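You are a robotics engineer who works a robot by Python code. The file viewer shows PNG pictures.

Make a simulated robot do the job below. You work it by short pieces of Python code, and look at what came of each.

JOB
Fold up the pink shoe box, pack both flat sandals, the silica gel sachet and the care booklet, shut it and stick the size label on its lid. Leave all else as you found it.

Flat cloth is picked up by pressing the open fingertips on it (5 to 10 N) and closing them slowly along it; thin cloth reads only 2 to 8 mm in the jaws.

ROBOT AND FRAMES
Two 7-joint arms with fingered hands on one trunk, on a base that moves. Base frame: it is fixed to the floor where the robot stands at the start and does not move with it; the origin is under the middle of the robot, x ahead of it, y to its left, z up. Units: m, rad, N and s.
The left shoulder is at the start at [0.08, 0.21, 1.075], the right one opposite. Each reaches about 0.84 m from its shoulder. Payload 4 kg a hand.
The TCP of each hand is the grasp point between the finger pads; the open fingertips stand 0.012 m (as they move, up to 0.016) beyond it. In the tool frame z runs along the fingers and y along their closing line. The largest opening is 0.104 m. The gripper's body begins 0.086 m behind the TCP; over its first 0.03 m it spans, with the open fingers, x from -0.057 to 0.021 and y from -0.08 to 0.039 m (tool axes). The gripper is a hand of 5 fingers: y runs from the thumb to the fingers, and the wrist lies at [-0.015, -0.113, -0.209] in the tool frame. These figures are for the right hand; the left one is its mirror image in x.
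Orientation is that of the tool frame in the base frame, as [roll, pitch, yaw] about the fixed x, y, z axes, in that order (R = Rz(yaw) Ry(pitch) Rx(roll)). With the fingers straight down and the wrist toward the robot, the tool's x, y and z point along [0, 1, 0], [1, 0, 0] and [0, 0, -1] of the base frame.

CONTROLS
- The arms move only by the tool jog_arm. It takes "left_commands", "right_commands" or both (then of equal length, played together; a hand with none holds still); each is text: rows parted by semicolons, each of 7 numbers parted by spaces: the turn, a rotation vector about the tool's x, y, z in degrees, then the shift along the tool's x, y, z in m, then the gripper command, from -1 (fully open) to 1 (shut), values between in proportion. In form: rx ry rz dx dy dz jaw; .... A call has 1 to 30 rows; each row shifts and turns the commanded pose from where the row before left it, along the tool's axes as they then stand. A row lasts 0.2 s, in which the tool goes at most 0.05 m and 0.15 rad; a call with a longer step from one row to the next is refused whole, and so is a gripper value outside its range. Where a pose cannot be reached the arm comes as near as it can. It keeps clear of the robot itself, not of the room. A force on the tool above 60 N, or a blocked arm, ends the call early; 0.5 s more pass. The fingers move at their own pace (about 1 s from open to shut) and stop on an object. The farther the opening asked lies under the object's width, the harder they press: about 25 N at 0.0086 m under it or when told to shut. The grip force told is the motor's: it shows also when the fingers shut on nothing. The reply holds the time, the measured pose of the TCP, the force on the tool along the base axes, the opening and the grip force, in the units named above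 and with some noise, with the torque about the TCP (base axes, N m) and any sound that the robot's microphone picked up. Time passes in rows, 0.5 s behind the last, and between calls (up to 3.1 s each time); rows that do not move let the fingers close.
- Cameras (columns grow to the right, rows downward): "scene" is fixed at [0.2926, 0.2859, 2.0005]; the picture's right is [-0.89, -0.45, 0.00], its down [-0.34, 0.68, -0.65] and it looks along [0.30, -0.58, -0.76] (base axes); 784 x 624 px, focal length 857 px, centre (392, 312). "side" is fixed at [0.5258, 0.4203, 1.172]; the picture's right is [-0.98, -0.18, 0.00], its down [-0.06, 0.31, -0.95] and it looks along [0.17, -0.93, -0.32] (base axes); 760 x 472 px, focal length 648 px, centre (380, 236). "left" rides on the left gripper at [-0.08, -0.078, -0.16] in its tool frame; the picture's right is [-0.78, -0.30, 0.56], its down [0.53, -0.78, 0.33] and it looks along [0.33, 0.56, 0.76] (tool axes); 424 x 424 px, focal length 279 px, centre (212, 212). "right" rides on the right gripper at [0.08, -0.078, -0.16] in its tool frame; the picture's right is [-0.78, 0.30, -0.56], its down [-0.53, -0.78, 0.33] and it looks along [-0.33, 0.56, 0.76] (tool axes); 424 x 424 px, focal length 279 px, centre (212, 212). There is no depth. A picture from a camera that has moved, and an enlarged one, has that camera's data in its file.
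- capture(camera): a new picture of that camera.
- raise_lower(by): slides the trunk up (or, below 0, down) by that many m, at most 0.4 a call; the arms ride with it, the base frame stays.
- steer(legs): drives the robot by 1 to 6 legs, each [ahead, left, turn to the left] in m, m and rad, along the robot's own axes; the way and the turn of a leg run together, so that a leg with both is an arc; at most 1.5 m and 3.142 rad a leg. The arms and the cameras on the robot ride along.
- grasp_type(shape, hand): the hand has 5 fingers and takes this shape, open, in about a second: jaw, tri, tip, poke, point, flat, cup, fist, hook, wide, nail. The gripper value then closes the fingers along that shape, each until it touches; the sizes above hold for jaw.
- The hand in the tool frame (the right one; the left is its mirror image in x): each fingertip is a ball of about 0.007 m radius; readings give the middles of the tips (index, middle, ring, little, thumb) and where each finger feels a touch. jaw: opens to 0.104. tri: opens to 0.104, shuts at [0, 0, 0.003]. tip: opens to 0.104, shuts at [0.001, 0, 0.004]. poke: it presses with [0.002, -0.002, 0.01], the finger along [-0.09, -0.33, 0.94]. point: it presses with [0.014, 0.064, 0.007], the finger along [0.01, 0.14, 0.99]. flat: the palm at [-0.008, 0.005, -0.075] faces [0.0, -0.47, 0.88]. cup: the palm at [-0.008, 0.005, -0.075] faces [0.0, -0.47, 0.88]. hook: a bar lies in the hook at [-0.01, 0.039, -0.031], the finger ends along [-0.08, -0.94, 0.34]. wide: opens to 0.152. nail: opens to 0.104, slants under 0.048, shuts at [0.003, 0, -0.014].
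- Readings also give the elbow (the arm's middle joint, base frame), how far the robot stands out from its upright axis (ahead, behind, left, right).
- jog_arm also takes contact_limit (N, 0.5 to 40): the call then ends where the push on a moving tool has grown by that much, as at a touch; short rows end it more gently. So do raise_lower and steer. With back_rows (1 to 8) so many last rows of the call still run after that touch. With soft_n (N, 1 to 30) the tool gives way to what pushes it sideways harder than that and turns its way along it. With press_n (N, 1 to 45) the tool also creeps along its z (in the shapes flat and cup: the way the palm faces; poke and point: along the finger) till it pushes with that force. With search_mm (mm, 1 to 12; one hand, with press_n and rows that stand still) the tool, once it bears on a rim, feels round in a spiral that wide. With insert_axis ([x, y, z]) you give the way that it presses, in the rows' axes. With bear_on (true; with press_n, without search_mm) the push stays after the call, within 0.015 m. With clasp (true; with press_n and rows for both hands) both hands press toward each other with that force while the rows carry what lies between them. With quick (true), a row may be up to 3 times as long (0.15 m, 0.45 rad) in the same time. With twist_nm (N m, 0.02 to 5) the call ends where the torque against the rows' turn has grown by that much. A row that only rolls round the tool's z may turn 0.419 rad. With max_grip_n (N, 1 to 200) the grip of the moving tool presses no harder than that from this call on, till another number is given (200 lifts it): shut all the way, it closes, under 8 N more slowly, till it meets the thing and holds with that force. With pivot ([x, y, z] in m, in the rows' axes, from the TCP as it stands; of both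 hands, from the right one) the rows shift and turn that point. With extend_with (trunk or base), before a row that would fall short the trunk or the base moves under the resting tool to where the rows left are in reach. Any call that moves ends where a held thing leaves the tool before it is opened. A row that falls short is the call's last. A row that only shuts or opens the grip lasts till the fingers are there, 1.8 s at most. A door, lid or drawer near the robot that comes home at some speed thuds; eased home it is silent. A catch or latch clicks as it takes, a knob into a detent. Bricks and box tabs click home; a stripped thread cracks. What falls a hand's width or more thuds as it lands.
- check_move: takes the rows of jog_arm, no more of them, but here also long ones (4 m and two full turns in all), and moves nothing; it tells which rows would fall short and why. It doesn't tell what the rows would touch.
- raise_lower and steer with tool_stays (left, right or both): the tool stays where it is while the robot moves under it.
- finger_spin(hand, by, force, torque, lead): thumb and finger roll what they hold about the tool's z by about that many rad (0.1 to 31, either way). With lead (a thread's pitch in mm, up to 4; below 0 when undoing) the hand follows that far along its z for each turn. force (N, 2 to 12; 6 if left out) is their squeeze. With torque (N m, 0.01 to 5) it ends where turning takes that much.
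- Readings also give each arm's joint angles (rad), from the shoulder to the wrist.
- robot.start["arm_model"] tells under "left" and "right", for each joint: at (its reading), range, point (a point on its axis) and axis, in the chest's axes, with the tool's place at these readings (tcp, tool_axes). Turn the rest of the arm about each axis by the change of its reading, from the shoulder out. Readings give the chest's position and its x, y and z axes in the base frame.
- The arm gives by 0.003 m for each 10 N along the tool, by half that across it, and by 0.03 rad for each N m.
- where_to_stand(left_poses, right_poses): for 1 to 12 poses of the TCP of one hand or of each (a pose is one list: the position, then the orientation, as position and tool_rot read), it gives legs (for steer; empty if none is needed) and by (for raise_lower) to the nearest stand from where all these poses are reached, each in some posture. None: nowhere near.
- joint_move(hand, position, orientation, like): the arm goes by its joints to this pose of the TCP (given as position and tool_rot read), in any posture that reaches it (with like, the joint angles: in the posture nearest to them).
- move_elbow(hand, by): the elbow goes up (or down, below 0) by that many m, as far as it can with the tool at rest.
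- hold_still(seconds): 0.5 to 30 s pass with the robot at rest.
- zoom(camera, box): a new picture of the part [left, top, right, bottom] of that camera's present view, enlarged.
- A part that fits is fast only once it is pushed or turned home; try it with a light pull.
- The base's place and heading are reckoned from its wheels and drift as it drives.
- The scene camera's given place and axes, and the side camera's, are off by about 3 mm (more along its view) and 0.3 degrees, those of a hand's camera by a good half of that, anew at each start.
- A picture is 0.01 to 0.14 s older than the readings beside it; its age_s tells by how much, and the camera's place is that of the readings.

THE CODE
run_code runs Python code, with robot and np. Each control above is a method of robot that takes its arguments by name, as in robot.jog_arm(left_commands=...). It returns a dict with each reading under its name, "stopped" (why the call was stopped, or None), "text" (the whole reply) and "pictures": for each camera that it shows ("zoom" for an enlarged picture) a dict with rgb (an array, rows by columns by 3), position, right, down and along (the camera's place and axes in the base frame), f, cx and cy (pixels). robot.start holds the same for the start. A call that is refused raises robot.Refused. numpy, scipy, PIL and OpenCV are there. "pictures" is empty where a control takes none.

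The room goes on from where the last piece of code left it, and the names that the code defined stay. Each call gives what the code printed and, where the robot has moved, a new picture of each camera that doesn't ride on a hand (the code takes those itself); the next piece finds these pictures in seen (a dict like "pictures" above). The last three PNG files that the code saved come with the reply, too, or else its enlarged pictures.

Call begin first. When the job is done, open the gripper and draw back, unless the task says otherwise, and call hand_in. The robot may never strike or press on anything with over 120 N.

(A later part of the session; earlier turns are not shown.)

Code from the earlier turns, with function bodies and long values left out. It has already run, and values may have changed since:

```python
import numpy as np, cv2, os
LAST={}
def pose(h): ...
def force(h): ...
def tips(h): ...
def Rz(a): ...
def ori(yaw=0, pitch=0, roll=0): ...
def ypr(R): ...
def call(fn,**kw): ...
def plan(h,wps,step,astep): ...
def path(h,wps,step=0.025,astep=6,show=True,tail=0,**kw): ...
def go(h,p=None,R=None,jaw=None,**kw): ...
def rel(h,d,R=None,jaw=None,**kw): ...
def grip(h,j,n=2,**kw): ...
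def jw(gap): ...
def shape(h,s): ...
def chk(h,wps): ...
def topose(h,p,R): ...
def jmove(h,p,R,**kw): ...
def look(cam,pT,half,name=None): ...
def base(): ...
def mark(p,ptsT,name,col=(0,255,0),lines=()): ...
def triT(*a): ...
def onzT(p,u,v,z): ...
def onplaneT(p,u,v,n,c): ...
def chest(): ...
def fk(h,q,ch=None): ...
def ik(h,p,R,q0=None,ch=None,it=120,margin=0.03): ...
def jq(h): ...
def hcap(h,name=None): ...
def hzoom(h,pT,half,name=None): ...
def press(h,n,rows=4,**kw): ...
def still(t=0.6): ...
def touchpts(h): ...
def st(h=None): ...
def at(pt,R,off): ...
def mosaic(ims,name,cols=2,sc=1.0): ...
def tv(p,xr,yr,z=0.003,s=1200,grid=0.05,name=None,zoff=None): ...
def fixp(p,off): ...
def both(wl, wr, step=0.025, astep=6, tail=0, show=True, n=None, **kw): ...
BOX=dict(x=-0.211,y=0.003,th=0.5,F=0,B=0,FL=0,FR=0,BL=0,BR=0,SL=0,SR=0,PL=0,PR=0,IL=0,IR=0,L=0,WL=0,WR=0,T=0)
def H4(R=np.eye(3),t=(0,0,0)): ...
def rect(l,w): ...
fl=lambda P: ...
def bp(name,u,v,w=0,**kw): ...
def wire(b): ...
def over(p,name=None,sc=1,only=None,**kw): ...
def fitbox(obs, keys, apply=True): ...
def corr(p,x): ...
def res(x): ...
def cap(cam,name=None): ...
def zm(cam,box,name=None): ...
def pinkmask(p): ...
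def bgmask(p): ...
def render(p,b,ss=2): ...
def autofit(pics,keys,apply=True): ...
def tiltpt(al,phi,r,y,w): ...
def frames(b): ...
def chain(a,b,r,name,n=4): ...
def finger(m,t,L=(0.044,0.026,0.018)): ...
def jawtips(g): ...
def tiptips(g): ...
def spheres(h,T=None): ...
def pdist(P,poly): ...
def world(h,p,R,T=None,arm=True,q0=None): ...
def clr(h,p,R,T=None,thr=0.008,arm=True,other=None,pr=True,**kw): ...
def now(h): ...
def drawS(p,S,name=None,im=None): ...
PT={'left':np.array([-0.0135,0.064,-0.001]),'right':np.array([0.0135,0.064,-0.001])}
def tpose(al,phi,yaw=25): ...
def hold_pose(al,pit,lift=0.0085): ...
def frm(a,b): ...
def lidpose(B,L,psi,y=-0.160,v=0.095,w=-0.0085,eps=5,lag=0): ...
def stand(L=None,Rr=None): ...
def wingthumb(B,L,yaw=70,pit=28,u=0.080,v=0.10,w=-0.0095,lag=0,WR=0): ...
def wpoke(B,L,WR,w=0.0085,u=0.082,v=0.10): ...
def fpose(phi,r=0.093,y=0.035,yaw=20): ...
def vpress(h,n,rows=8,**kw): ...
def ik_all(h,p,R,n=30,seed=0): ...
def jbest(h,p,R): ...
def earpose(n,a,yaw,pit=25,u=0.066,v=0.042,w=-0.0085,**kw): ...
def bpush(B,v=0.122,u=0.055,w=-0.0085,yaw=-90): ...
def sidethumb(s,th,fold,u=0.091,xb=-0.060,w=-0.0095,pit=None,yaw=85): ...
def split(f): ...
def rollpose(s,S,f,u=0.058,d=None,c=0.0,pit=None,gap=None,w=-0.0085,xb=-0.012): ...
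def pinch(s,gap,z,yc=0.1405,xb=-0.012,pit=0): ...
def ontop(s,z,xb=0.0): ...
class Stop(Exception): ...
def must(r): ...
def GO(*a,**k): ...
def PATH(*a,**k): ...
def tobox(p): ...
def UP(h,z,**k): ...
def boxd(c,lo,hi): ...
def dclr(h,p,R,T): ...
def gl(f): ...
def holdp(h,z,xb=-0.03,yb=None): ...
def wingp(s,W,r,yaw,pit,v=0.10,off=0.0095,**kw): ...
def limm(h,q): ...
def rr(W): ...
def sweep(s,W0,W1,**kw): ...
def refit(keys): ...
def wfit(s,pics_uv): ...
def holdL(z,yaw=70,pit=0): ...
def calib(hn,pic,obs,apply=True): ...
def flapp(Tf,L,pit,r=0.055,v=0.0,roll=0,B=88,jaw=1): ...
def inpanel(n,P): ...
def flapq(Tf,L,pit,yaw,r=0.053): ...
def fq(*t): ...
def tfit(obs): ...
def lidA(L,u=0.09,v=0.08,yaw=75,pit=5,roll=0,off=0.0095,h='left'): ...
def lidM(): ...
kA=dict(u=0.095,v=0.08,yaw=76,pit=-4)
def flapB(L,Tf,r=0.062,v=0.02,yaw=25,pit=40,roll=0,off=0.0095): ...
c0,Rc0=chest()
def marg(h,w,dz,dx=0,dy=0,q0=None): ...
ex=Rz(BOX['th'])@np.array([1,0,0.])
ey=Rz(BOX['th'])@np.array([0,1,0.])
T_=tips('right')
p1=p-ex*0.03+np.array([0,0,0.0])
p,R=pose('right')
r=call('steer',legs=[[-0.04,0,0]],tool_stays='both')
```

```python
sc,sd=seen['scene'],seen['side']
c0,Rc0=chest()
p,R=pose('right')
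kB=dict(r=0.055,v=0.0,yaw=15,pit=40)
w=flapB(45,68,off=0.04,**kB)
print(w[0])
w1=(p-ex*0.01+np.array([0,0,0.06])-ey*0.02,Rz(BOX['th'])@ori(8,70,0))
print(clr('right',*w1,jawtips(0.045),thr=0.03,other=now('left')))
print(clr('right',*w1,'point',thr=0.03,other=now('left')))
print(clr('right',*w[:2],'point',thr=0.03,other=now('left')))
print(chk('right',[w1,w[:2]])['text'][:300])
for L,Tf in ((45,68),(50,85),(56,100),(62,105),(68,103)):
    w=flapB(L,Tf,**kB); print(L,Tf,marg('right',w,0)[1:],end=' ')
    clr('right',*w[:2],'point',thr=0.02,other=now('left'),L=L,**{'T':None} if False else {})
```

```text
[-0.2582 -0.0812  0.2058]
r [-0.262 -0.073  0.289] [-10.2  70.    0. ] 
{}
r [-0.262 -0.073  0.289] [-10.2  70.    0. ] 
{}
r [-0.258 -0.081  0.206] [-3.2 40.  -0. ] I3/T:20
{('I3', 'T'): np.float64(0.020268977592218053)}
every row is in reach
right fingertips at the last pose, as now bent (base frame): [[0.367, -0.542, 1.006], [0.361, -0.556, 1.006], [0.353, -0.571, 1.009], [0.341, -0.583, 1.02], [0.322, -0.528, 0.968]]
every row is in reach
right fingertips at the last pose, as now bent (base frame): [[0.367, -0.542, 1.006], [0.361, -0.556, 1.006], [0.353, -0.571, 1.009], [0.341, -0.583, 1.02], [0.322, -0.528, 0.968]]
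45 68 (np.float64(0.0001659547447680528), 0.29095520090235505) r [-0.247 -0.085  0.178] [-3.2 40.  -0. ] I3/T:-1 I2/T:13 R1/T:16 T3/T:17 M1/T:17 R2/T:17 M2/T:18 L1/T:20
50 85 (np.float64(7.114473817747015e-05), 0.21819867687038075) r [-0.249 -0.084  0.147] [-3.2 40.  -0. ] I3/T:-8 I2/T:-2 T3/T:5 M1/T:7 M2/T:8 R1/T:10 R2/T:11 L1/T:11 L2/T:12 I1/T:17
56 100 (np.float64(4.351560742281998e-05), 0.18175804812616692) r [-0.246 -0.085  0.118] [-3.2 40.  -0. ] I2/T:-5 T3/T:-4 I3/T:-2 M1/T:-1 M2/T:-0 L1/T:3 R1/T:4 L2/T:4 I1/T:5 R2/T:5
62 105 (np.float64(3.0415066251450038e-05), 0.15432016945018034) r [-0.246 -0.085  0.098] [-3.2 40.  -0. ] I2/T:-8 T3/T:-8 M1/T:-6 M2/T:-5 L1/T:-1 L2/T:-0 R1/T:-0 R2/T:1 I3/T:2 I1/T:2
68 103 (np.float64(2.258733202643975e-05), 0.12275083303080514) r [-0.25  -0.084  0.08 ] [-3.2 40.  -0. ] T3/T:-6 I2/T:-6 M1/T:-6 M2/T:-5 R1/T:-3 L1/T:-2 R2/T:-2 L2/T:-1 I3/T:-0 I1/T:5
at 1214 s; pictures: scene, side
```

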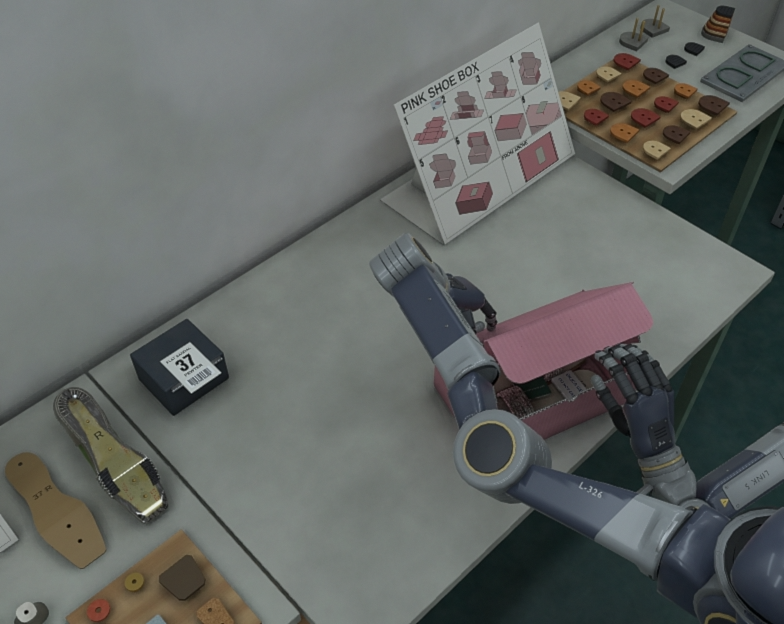

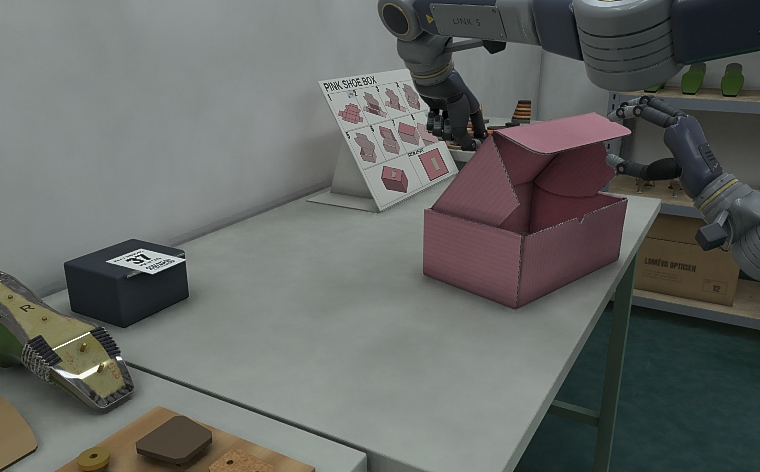

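```python
def clrLT(h,w,L,Tf,shp='point',thr=0.02,other=None):
    old=(BOX['L'],BOX['T']); BOX['L'],BOX['T']=L,Tf
    try: return clr(h,w[0],w[1],shp,thr=thr,other=other)
    finally: BOX['L'],BOX['T']=old
for kB_ in (dict(r=0.055,v=0.0,yaw=15,pit=40),dict(r=0.052,v=0.0,yaw=15,pit=28)):
  for L,Tf in ((45,68),(50,85),(56,100),(62,105),(68,103)):
    w=flapB(L,Tf,**kB_); print(L,Tf,np.round(marg('right',w,0)[2],2),np.round(tobox(w[0]+w[1]@PT['right']),4),end=' ')
    clrLT('right',w,L,Tf,other=now('left'))
for L in (56,60,62,64,66,68,72,80,90):
    print(L,[np.round(tobox(bp('T',0.08,0,0,L=L,T=t))[[0,2]],4) for t in (100,104,108)])
print(tobox(bp('F',0.1065,0,0)), tobox(bp('B',0.106,0,0)))
```

```text
45 68 0.29 [-0.0837  0.      0.2194] r [-0.247 -0.085  0.178] [-3.2 40.  -0. ] I3/T:1 I2/T:16 R1/T:18 T3/T:19 R2/T:19 M1/T:20
50 85 0.22 [-0.0856  0.      0.189 ] r [-0.249 -0.084  0.147] [-3.2 40.  -0. ] I3/T:1 I2/T:17
56 100 0.18 [-0.0824 -0.      0.1603] r [-0.246 -0.085  0.118] [-3.2 40.  -0. ] I3/T:1 I2/T:17
62 105 0.15 [-0.0826  0.      0.1398] r [-0.246 -0.085  0.098] [-3.2 40.  -0. ] I3/T:1 I2/T:15
68 103 0.12 [-0.0869  0.      0.1222] r [-0.25  -0.084  0.08 ] [-3.2 40.  -0. ] I3/T:1 I3/F:7 I2/T:15 I2/F:17
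45 68 0.33 [-0.0809  0.      0.2205] r [-0.252 -0.085  0.19 ] [-3.2 28.   0. ] I3/T:1 I2/T:17
50 85 0.38 [-0.0835  0.      0.191 ] r [-0.255 -0.084  0.16 ] [-3.2 28.   0. ] I3/T:1 I2/T:17
56 100 0.36 [-0.0811 -0.      0.163 ] r [-0.253 -0.085  0.132] [-3.2 28.   0. ] I3/T:1 I2/T:15
62 105 0.31 [-0.0819  0.      0.1427] r [-0.253 -0.085  0.112] [-3.2 28.   0. ] I3/T:1 I2/T:14
68 103 0.26 [-0.0864  0.      0.1251] r [-0.258 -0.084  0.094] [-3.2 28.   0. ] I3/T:1 I3/F:10 I2/T:13
56 [array([-0.0844,  0.1336]), array([-0.0792,  0.1315]), array([-0.0739,  0.1296])]
60 [array([-0.0858,  0.1214]), array([-0.0805,  0.1196]), array([-0.0751,  0.1181])]
62 [array([-0.0861,  0.1152]), array([-0.0808,  0.1136]), array([-0.0753,  0.1123])]
64 [array([-0.0863,  0.1091]), array([-0.0809,  0.1076]), array([-0.0754,  0.1066])]
66 [array([-0.0862,  0.1029]), array([-0.0808,  0.1016]), array([-0.0753,  0.1008])]
68 [array([-0.086 ,  0.0967]), array([-0.0805,  0.0957]), array([-0.0749,  0.095 ])]
72 [array([-0.0848,  0.0845]), array([-0.0793,  0.0838]), array([-0.0737,  0.0835])]
80 [array([-0.0799,  0.0603]), array([-0.0743,  0.0604]), array([-0.0687,  0.0609])]
90 [array([-0.0691,  0.0315]), array([-0.0636,  0.0325]), array([-0.0582,  0.034 ])]
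[-0.0922 -0.      0.1079] [ 0.0903 -0.      0.1075]
at 1214 s; pictures: none, as the robot has not moved
```

```python
kB=dict(r=0.052,v=0.03,yaw=15,pit=28)
for L,Tf in ((43,66),(50,85),(62,103),(69,102)):
    w=flapB(L,Tf,**kB); print(L,Tf,np.round(marg('right',w,0)[2],2),end=' ')
    clrLT('right',w,L,Tf,thr=0.04 if False else 0.012,other=now('left'))
PATH('right',[w1])
shape('right','point')
w=flapB(41,66,off=0.035,**kB)
clr('right',*w[:2],'point',thr=0.03,other=now('left'))
PATH('right',[w])
sc=cap('scene'); sd=cap('side')
autofit([sc,sd],['x','y','th','L','T'],apply=False)
over(sd,'a.png',1.5); over(sc,'b.png',1.3)
```

```text
43 66 0.4 r [-0.239 -0.058  0.197] [-3.2 28.   0. ] I3/T:1
50 85 0.46 r [-0.245 -0.056  0.16 ] [-3.2 28.   0. ] I3/T:1
62 103 0.42 r [-0.246 -0.056  0.113] [-3.2 28.   0. ] I3/T:1
69 102 0.36 r [-0.249 -0.055  0.091] [-3.2 28.   0. ] I3/T:1 I3/F:7
right p [-0.262  -0.0731  0.2894] ypr [-10.4  70.    0.3] F [ 0.6 -0.1  0.5]  gap 0.0447 gf 0.0 jaw 
r [-0.242 -0.057  0.228] [-3.2 28.   0. ] I3/T:27
right p [-0.2408 -0.0568  0.2276] ypr [-3.1 27.5 -0.1] F [-1.3  0.6  0.3]  gap 0.096 gf 0.1 point 
{'x': -0.1188, 'y': -0.0991, 'th': -18.4375, 'L': 40.0, 'T': 63.0} 5396
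at 1219 s; pictures: scene, side, a.png, b.png
```

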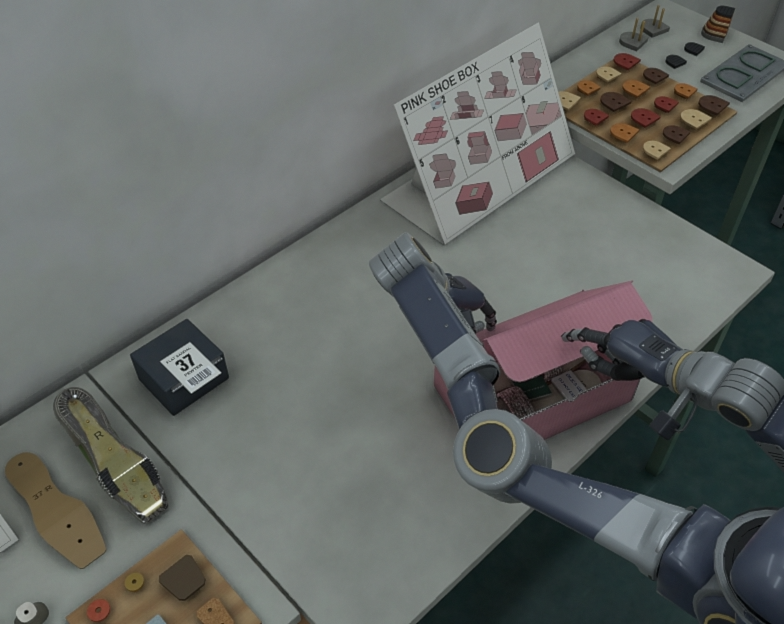

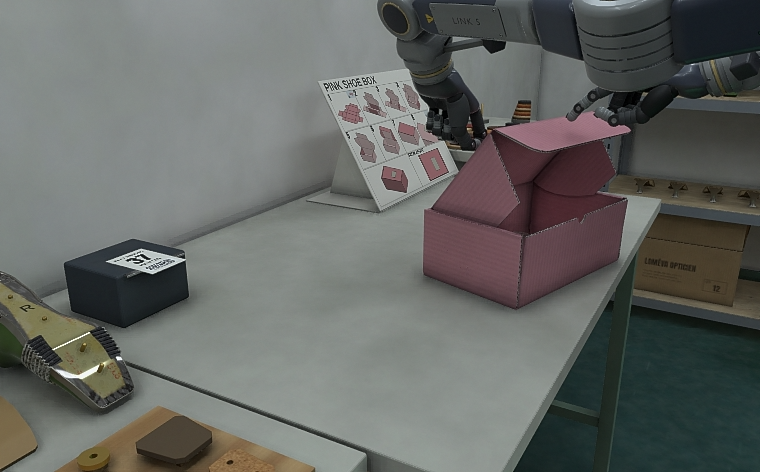

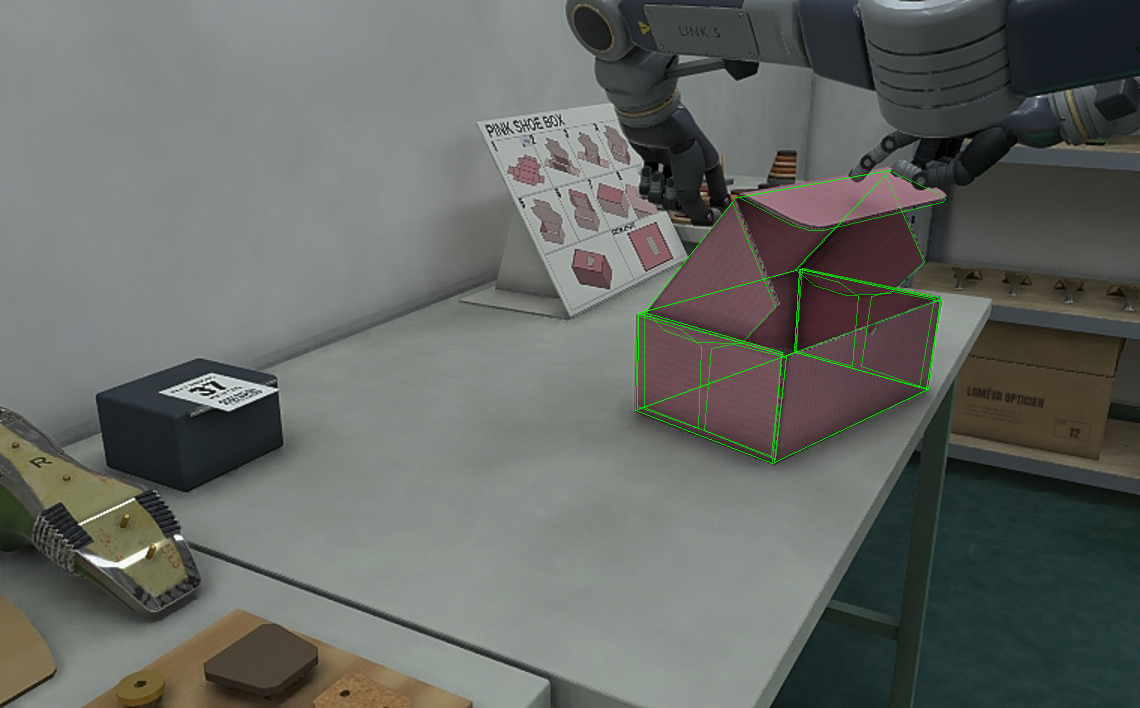

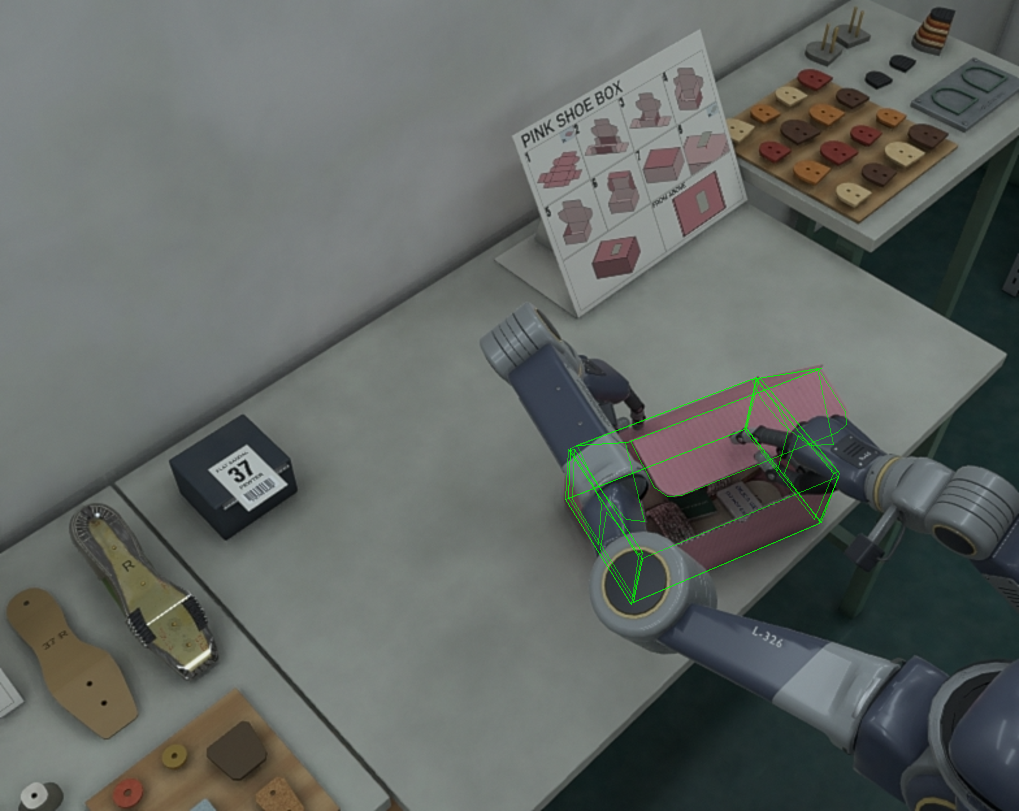

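```python
seq=[(42,65),(45,73),(48,81),(51,88),(54,94),(56,98)]
r=both([lidA(L,**kA) for L,_ in seq],[flapB(L,Tf,**kB) for L,Tf in seq],step=0.008,tail=3)
print(r['stopped'],r.get('heard'))
BOX['L'],BOX['T']=56,98
sc=cap('scene'); sd=cap('side')
autofit([sc,sd],['x','y','th','L','T'],apply=False)
z=look('side',np.array([-0.13,-0.08,0.12]),0.22,'a.png'); over(z,'a.png',1.3)
```

```text
left p [-0.0582  0.0327  0.1742] ypr [-94.   -4.2   0. ] F [0.4 0.1 0. ] m gap 0.096 gf 0.0 point 
right p [-0.2471 -0.0557  0.1358] ypr [-3.  28.2 -0.1] F [-2.1  1.2  2.2] m gap 0.096 gf 0.1 point {'I': array([-0.1847, -0.0478,  0.164 ])}
None None
{'x': -0.1168, 'y': -0.0993, 'th': -17.625, 'L': 56.25, 'T': 91.75} 4784
at 1223 s; pictures: scene, side, a.png
```

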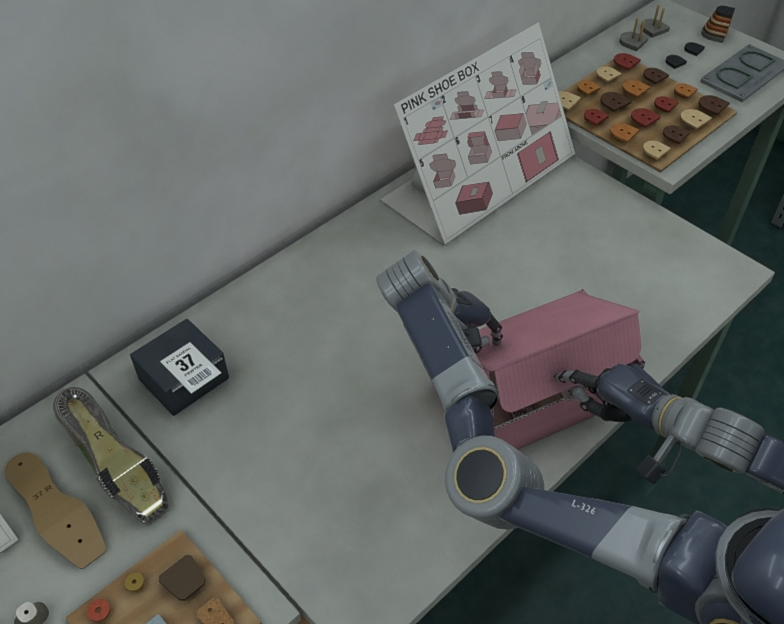

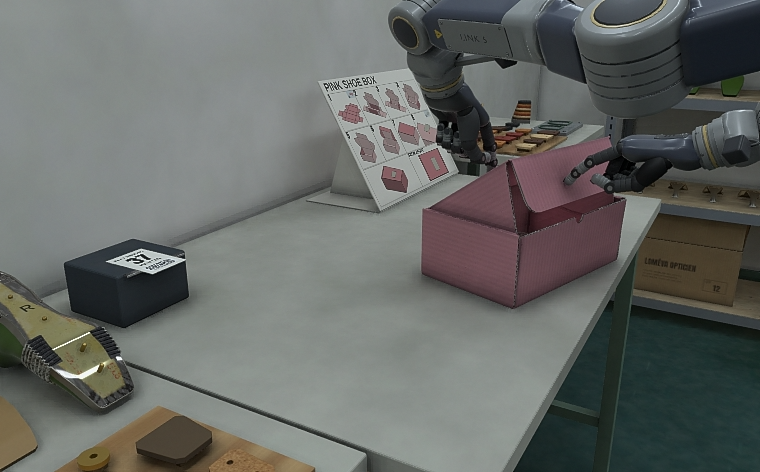

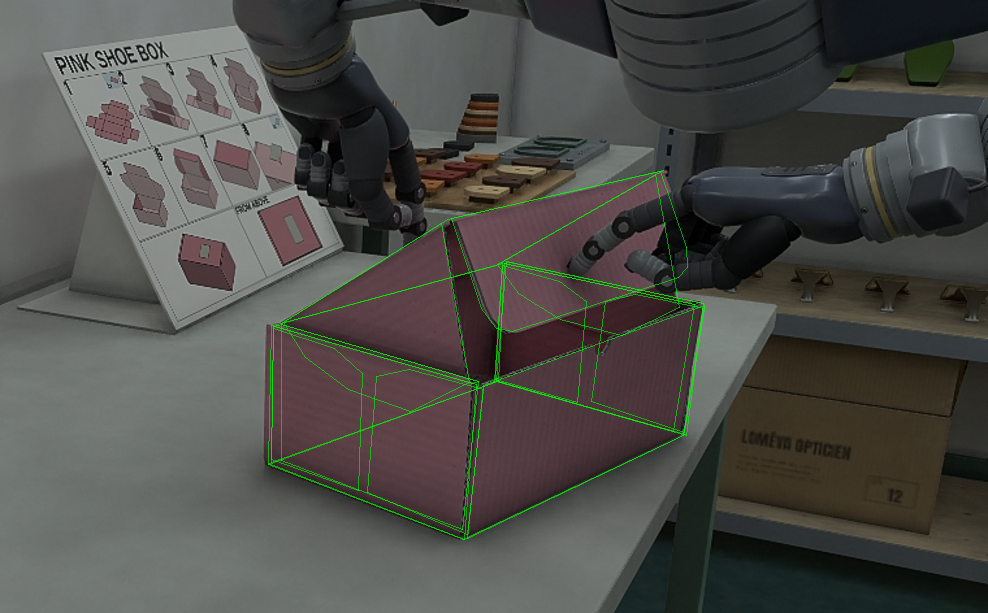

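```python
zs=look('side',np.array([-0.13,-0.08,0.12]),0.19,'a.png'); zc=look('scene',np.array([-0.13,-0.1,0.12]),0.19,'b.png')
autofit([zs,zc],['x','y','th','L','T'],apply=True)
ex=Rz(BOX['th'])@np.array([1,0,0.]); ey=Rz(BOX['th'])@np.array([0,1,0.])
print(inpanel('L',tips('left')[0]),inpanel('T',tips('right')[0]))
over(zs,'a.png',1.3); over(zc,'b.png',1.3)
```

```text
{'x': -0.1171, 'y': -0.0996, 'th': -17.9375, 'L': 56.5, 'T': 91.0} 9618
[ 0.0956  0.0794 -0.0099] [ 0.0532  0.0293 -0.0084]
at 1223 s; pictures: a.png, b.png
```

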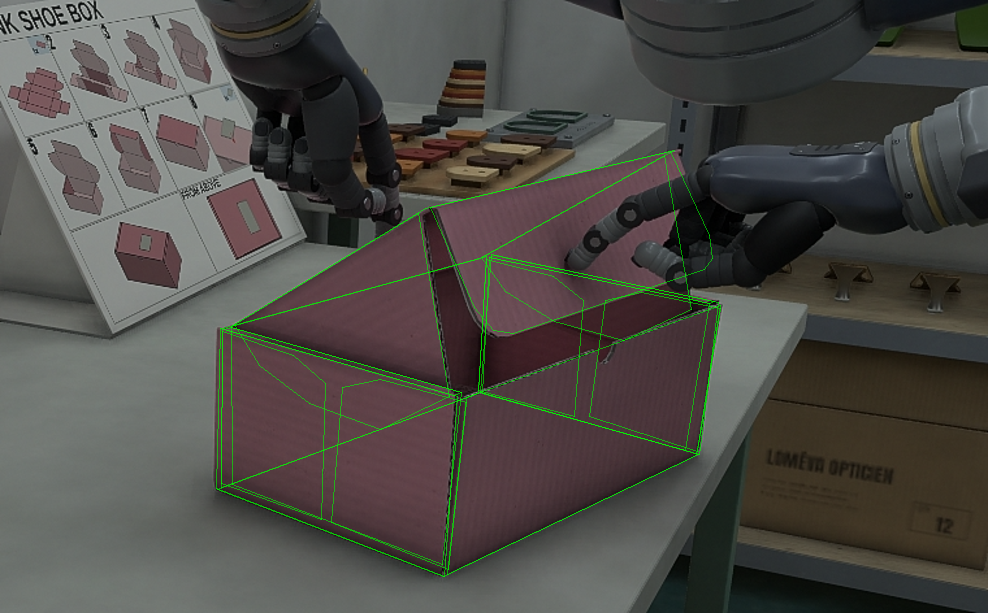

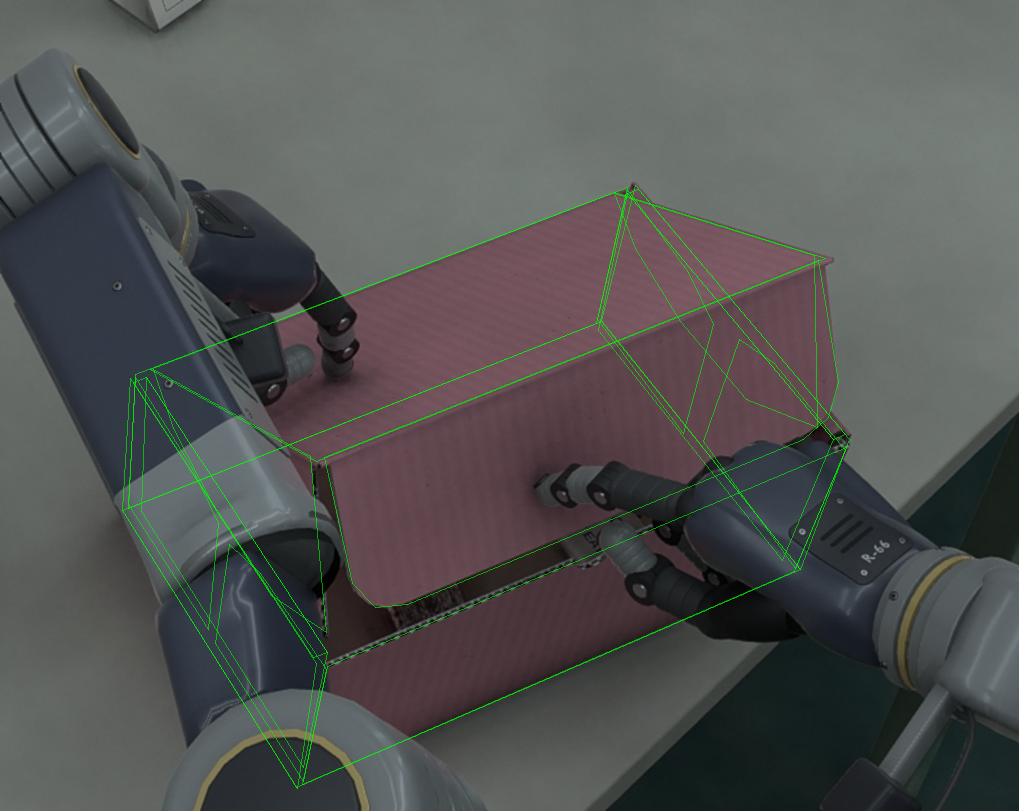

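```python
kA2=dict(kA,off=0.0085)
seq=[(57.5,99),(59,104),(60,108)]
r=both([lidA(L,**kA2) for L,_ in seq],[flapB(L,Tf,**kB) for L,Tf in seq],step=0.004,tail=3)
print(r['stopped'],r.get('heard'))
BOX['L'],BOX['T']=60,102
zs=look('side',np.array([-0.13,-0.08,0.12]),0.19,'a.png'); zc=look('scene',np.array([-0.13,-0.1,0.12]),0.19,'b.png')
autofit([zs,zc],['x','y','th','L','T'],apply=True)
ex=Rz(BOX['th'])@np.array([1,0,0.]); ey=Rz(BOX['th'])@np.array([0,1,0.])
print(inpanel('L',tips('left')[0]),inpanel('T',tips('right')[0]),tobox(bp('T',0.08,0,0)))
over(zs,'a.png',1.3); over(zc,'b.png',1.3)
```

```text
left p [-0.0623  0.034   0.1685] ypr [-93.7  -4.   -0.1] F [ 1.9 -0.9  1.3] m gap 0.0 gf 0.1 point {'I': array([-0.0841, -0.0319,  0.1591])}
right p [-0.2385 -0.0584  0.1153] ypr [-2.8 28.2  0.3] F [-3.8  0.9  1. ] m gap 0.096 gf 0.0 point {'I': array([-0.1758, -0.0515,  0.1435])}
None None
{'x': -0.1131, 'y': -0.1016, 'th': -17.375, 'L': 62.0, 'T': 102.0} 9658
[ 0.0982  0.08   -0.0106] [ 0.0512  0.0301 -0.0083] [-0.0835  0.      0.1144]
at 1225 s; pictures: scene, side, a.png, b.png
```

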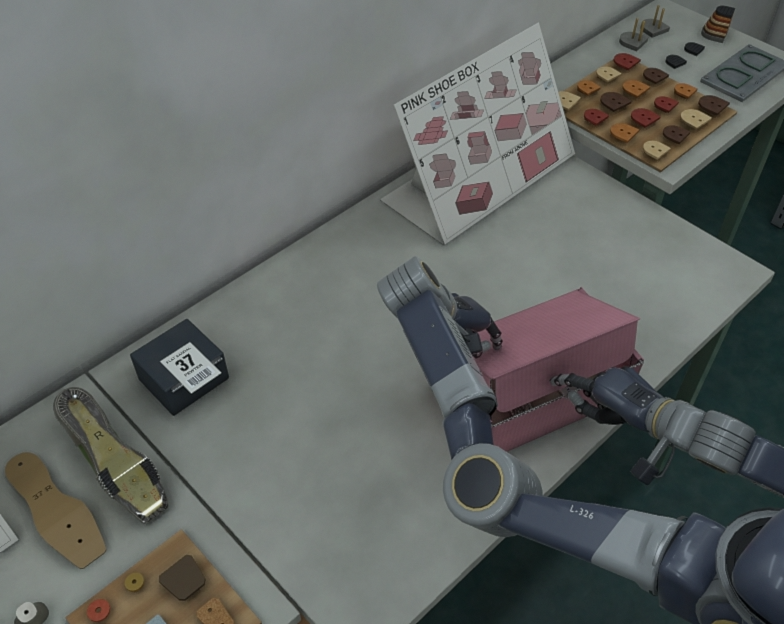

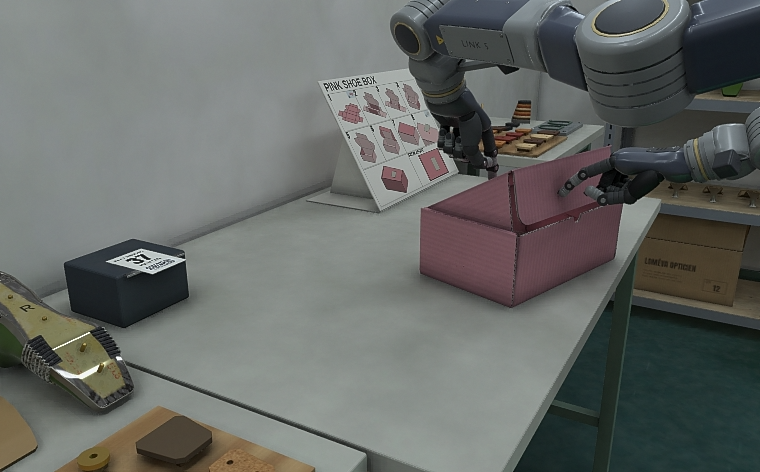

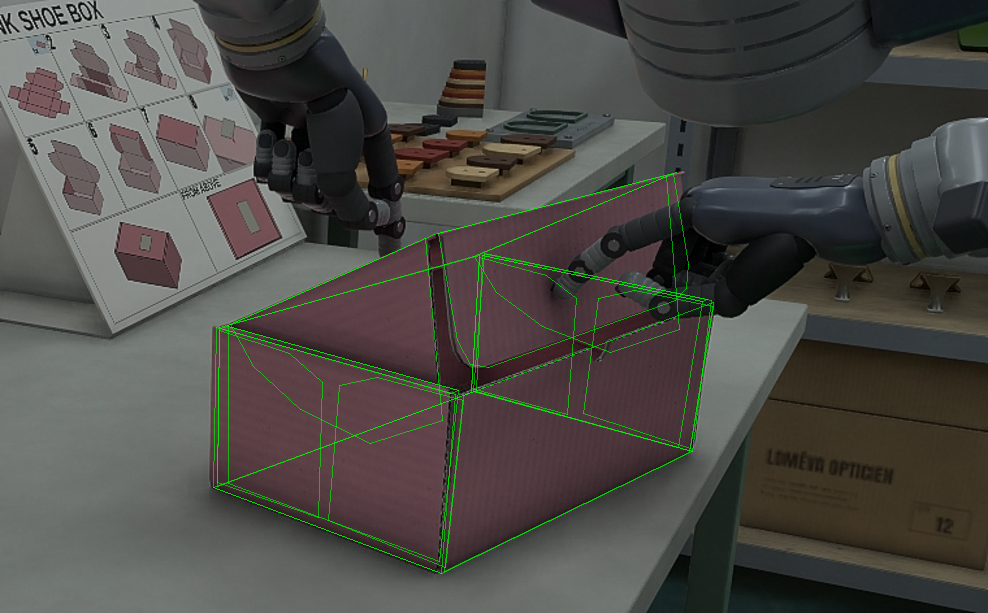

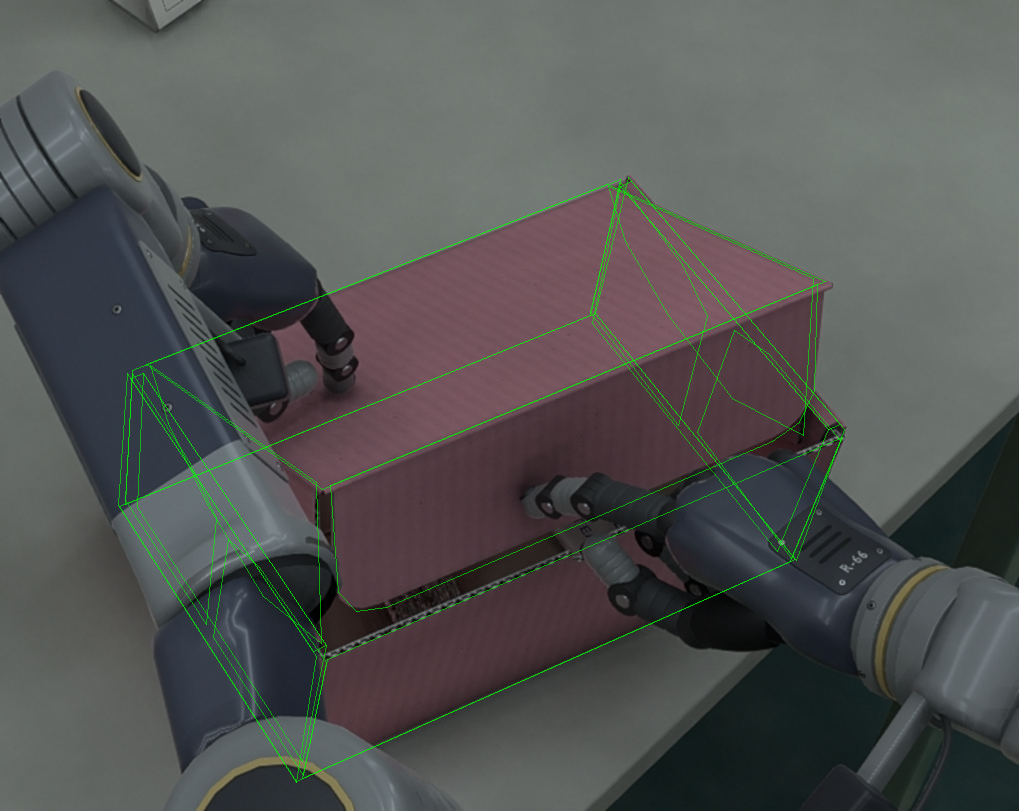

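```python
pl,Rl=pose('left'); pr,Rr=pose('right')
def dl(L): return lidA(L,**kA)[0]-lidA(62,**kA)[0]
def dr(L,Tf): return flapB(L,Tf,**kB)[0]-flapB(62,102,**kB)[0]
seq=[(64,102),(66.5,102),(69,101.5)]
clrLT('right',(pr+dr(*seq[-1]),Rr),*seq[-1],thr=0.02,other=now('left'))
r=both([(pl+dl(L),Rl,-1) for L,_ in seq],[(pr+dr(L,Tf),Rr,-1) for L,Tf in seq],step=0.004,tail=3)
print(r['stopped'],r.get('heard'))
BOX['L'],BOX['T']=69,101
zs=look('side',np.array([-0.13,-0.08,0.12]),0.19,'a.png'); zc=look('scene',np.array([-0.13,-0.1,0.12]),0.19,'b.png')
autofit([zs,zc],['x','y','th','L'],apply=True)
print(inpanel('L',tips('left')[0]),inpanel('T',tips('right')[0]),tobox(bp('T',0.08,0,0)))
```

```text
r [-0.242 -0.057  0.094] [-2.8 28.2  0.3] I3/T:-1 I3/F:10 I2/T:11
left p [-0.069   0.0376  0.1564] ypr [-93.8  -3.9   0. ] F [0.9 0.2 1.4] m gap 0.0962 gf 0.1 point {'I': array([-0.0904, -0.0285,  0.1454])}
right p [-0.2418 -0.0568  0.0942] ypr [-3.1 28.1  0.3] F [-2.9  0.6  0.6] m gap 0.0001 gf 0.0 point {'I': array([-0.1774, -0.0486,  0.1239])}
None None
{'x': -0.1116, 'y': -0.1011, 'th': -17.8125, 'L': 68.25} 10587
[ 0.1009  0.0816 -0.006 ] [ 0.053   0.0302 -0.0082] [-0.0846 -0.      0.0957]
at 1227 s; pictures: scene, side, a.png, b.png
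```

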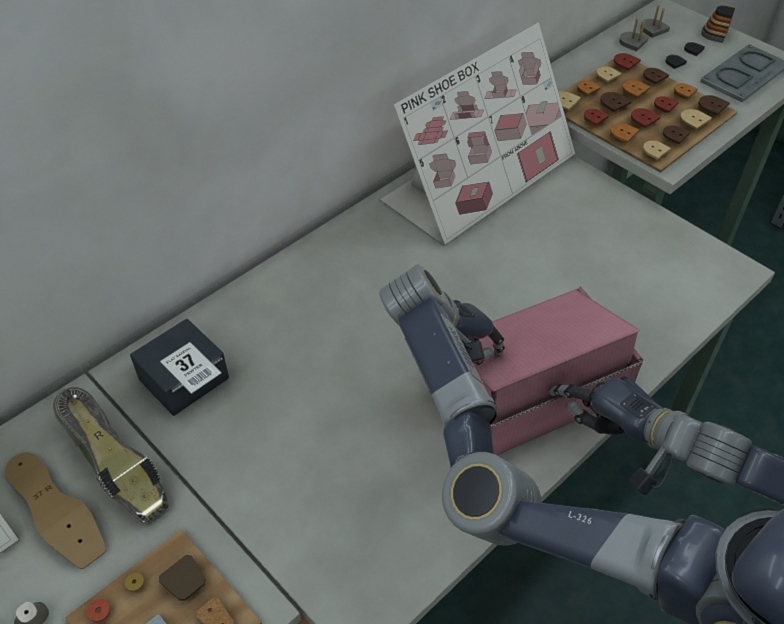

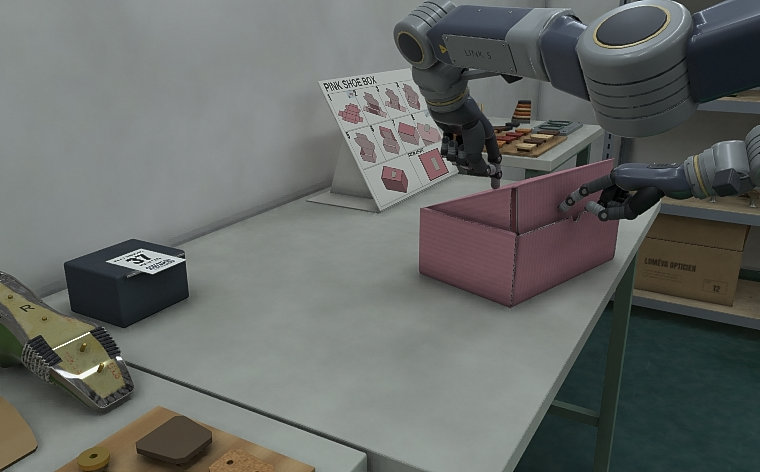

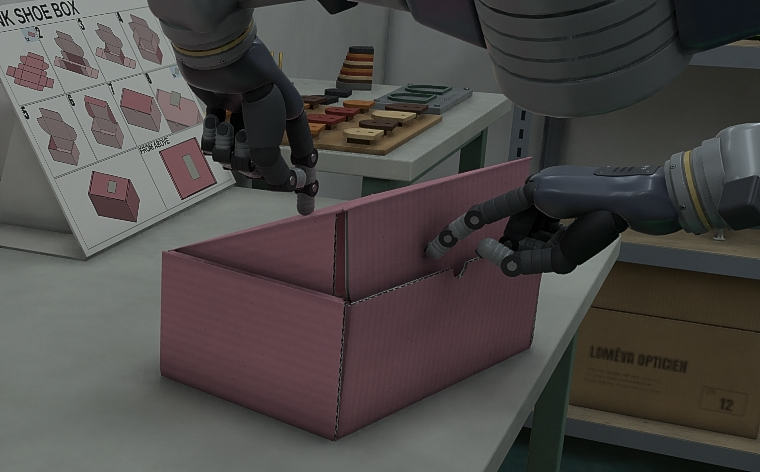

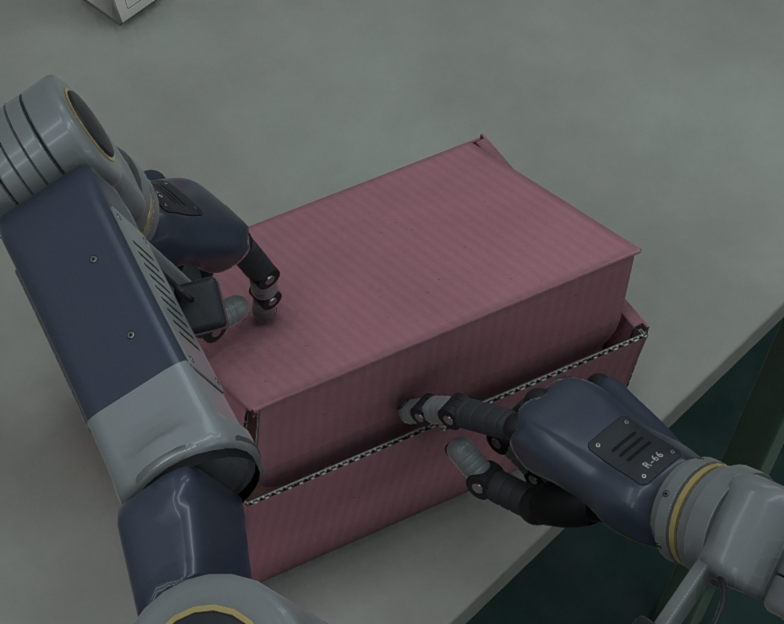

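```python
ex=Rz(BOX['th'])@np.array([1,0,0.]); ey=Rz(BOX['th'])@np.array([0,1,0.])
pl,Rl=pose('left'); pr,Rr=pose('right')
d2=lambda L: lidA(L,**kA)[0]-lidA(69,**kA)[0]
r=both([(pl+d2(70),Rl,-1),(pl+d2(71),Rl,-1)],[(pr-ex*0.012+np.array([0,0,0.003]),Rr,-1),(pr-ex*0.03+np.array([0,0,0.02]),Rr,-1)],step=0.004,tail=2)
print(r['stopped'],r.get('heard'))
must(r)
for L in (75,79,83):
    r=path('left',[(pl+d2(L),Rl,-1)],step=0.003,tail=3); print(L,r['stopped'],r['text'].count('heard'))
    must(r)
    if force('left')[2]>7: break
BOX['L'],BOX['T']=83,95
zs=look('side',np.array([-0.13,-0.08,0.1]),0.19,'a.png'); zc=look('scene',np.array([-0.13,-0.1,0.12]),0.19,'b.png')
```

```text
left p [-0.069   0.037   0.1545] ypr [-93.8  -3.8   0.1] F [1.5 0.3 3. ] m gap 0.0962 gf 0.0 point {'I': array([-0.0914, -0.029 ,  0.1455])}
right p [-0.2697 -0.0482  0.1131] ypr [-3.2 27.9  0.3] F [ 0.  -0.5 -0.3] m gap 0.096 gf 0.2 point 
None None
left p [-0.0737  0.0382  0.1458] ypr [-93.7  -3.9   0.1] F [ 1.4 -0.8  2.1] m gap 0.0 gf 0.0 point {'I': array([-0.0963, -0.0261,  0.136 ])}
75 None 0
left p [-0.0748  0.0391  0.1422] ypr [-93.8  -3.9  -0.1] F [ 1.2 -0.8  2.4] m gap 0.0 gf 0.0 point {'I': array([-0.0969, -0.0264,  0.132 ])}
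79 None 0
left p [-0.0769  0.0391  0.1341] ypr [-94.  -4.   0.] F [ 0.1 -0.3  1.6] m gap 0.0961 gf 0.0 point {'I': array([-0.097 , -0.0232,  0.1231])}
83 None 0
at 1234 s; pictures: scene, side, a.png, b.png
```

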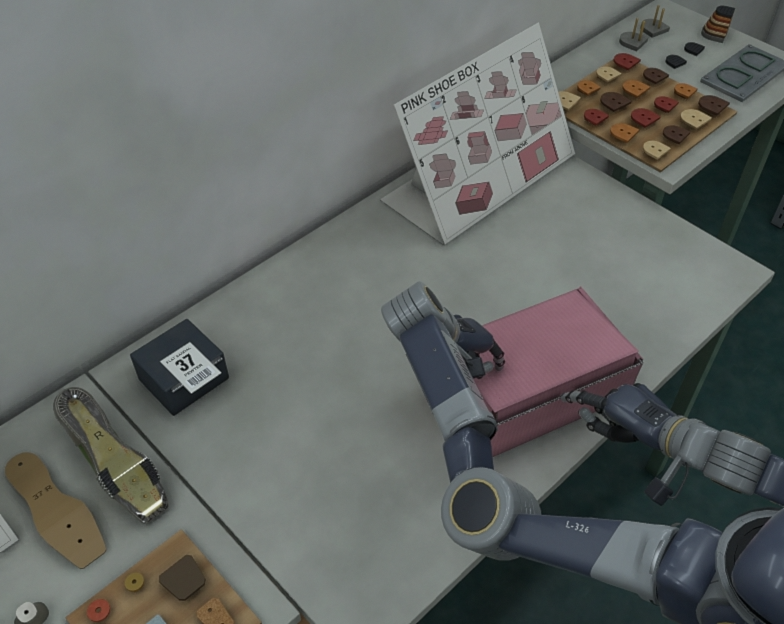

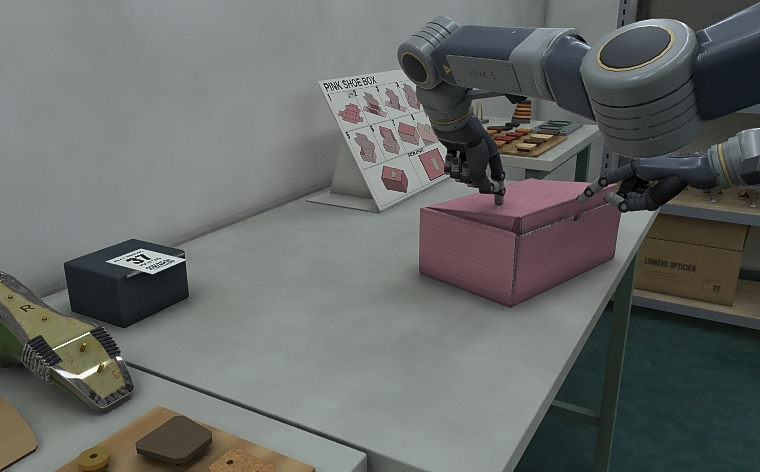

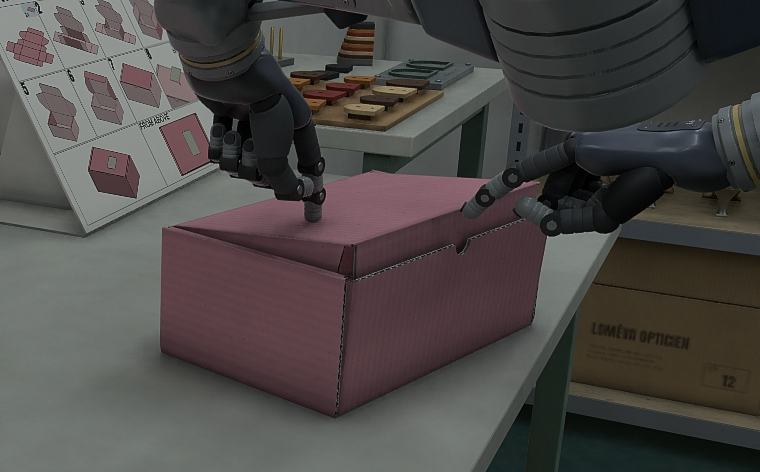

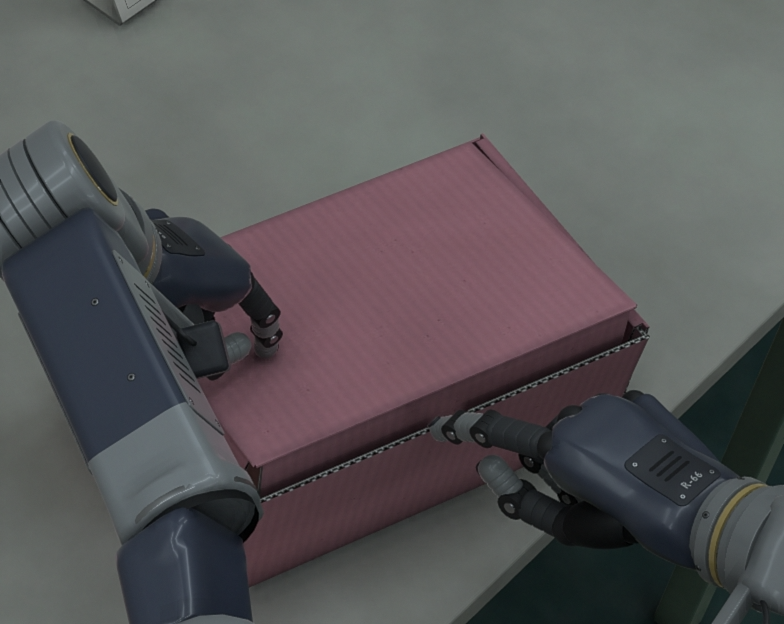

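```python
pr,Rr=pose('right')
GO('right',pr+np.array([0,0,0.04])-ey*0.03,Rr)
for L in (86,88,90,91.5,93,94.5):
    r=path('left',[(pl+d2(L),Rl,-1)],step=0.002,tail=3); print(L,r['stopped'],r.get('heard'))
    must(r)
    if force('left')[2]>5: break
BOX['L'],BOX['T']=90,88
zs=look('side',np.array([-0.13,-0.08,0.08]),0.19,'a.png'); zc=look('scene',np.array([-0.13,-0.1,0.1]),0.19,'b.png')
```

```text
right p [-0.2781 -0.0754  0.1526] ypr [-3.1 28.   0.3] F [-0.3 -0.1 -0.8]  gap 0.096 gf 0.1 point 
left p [-0.0772  0.0426  0.1297] ypr [-93.8  -4.   -0.1] F [ 1.1 -0.4  2.2] m gap 0.0001 gf 0.1 point {'I': array([-0.097 , -0.022 ,  0.1204])}
86 None None
left p [-0.079   0.041   0.1268] ypr [-94.2  -3.8  -0.1] F [0.9 0.  1.4] m gap 0.0001 gf 0.1 point {'I': array([-0.0985, -0.0206,  0.1166])}
88 None None
left p [-0.0791  0.0418  0.1235] ypr [-93.9  -3.9   0.1] F [-0.2  1.   1.7] m gap 0.0958 gf 0.1 point {'I': array([-0.0988, -0.0217,  0.1145])}
90 None None
left p [-0.0798  0.0383  0.1211] ypr [-93.8  -3.9   0.1] F [0.1 0.8 1.7] m gap 0.0 gf 0.0 point {'I': array([-0.0982, -0.0231,  0.1117])}
91.5 None None
left p [-0.0792  0.0417  0.1175] ypr [-93.8  -4.1   0.1] F [-0.3 -0.6  1.2] m gap 0.0962 gf 0.0 point {'I': array([-0.0975, -0.0219,  0.1078])}
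93 None None
left p [-0.081   0.0406  0.1176] ypr [-93.7  -3.8   0.1] F [-0.2 -0.4  1.7] m gap 0.0962 gf 0.0 point {'I': array([-0.0971, -0.0221,  0.1075])}
94.5 None None
at 1243 s; pictures: scene, side, a.png, b.png
```

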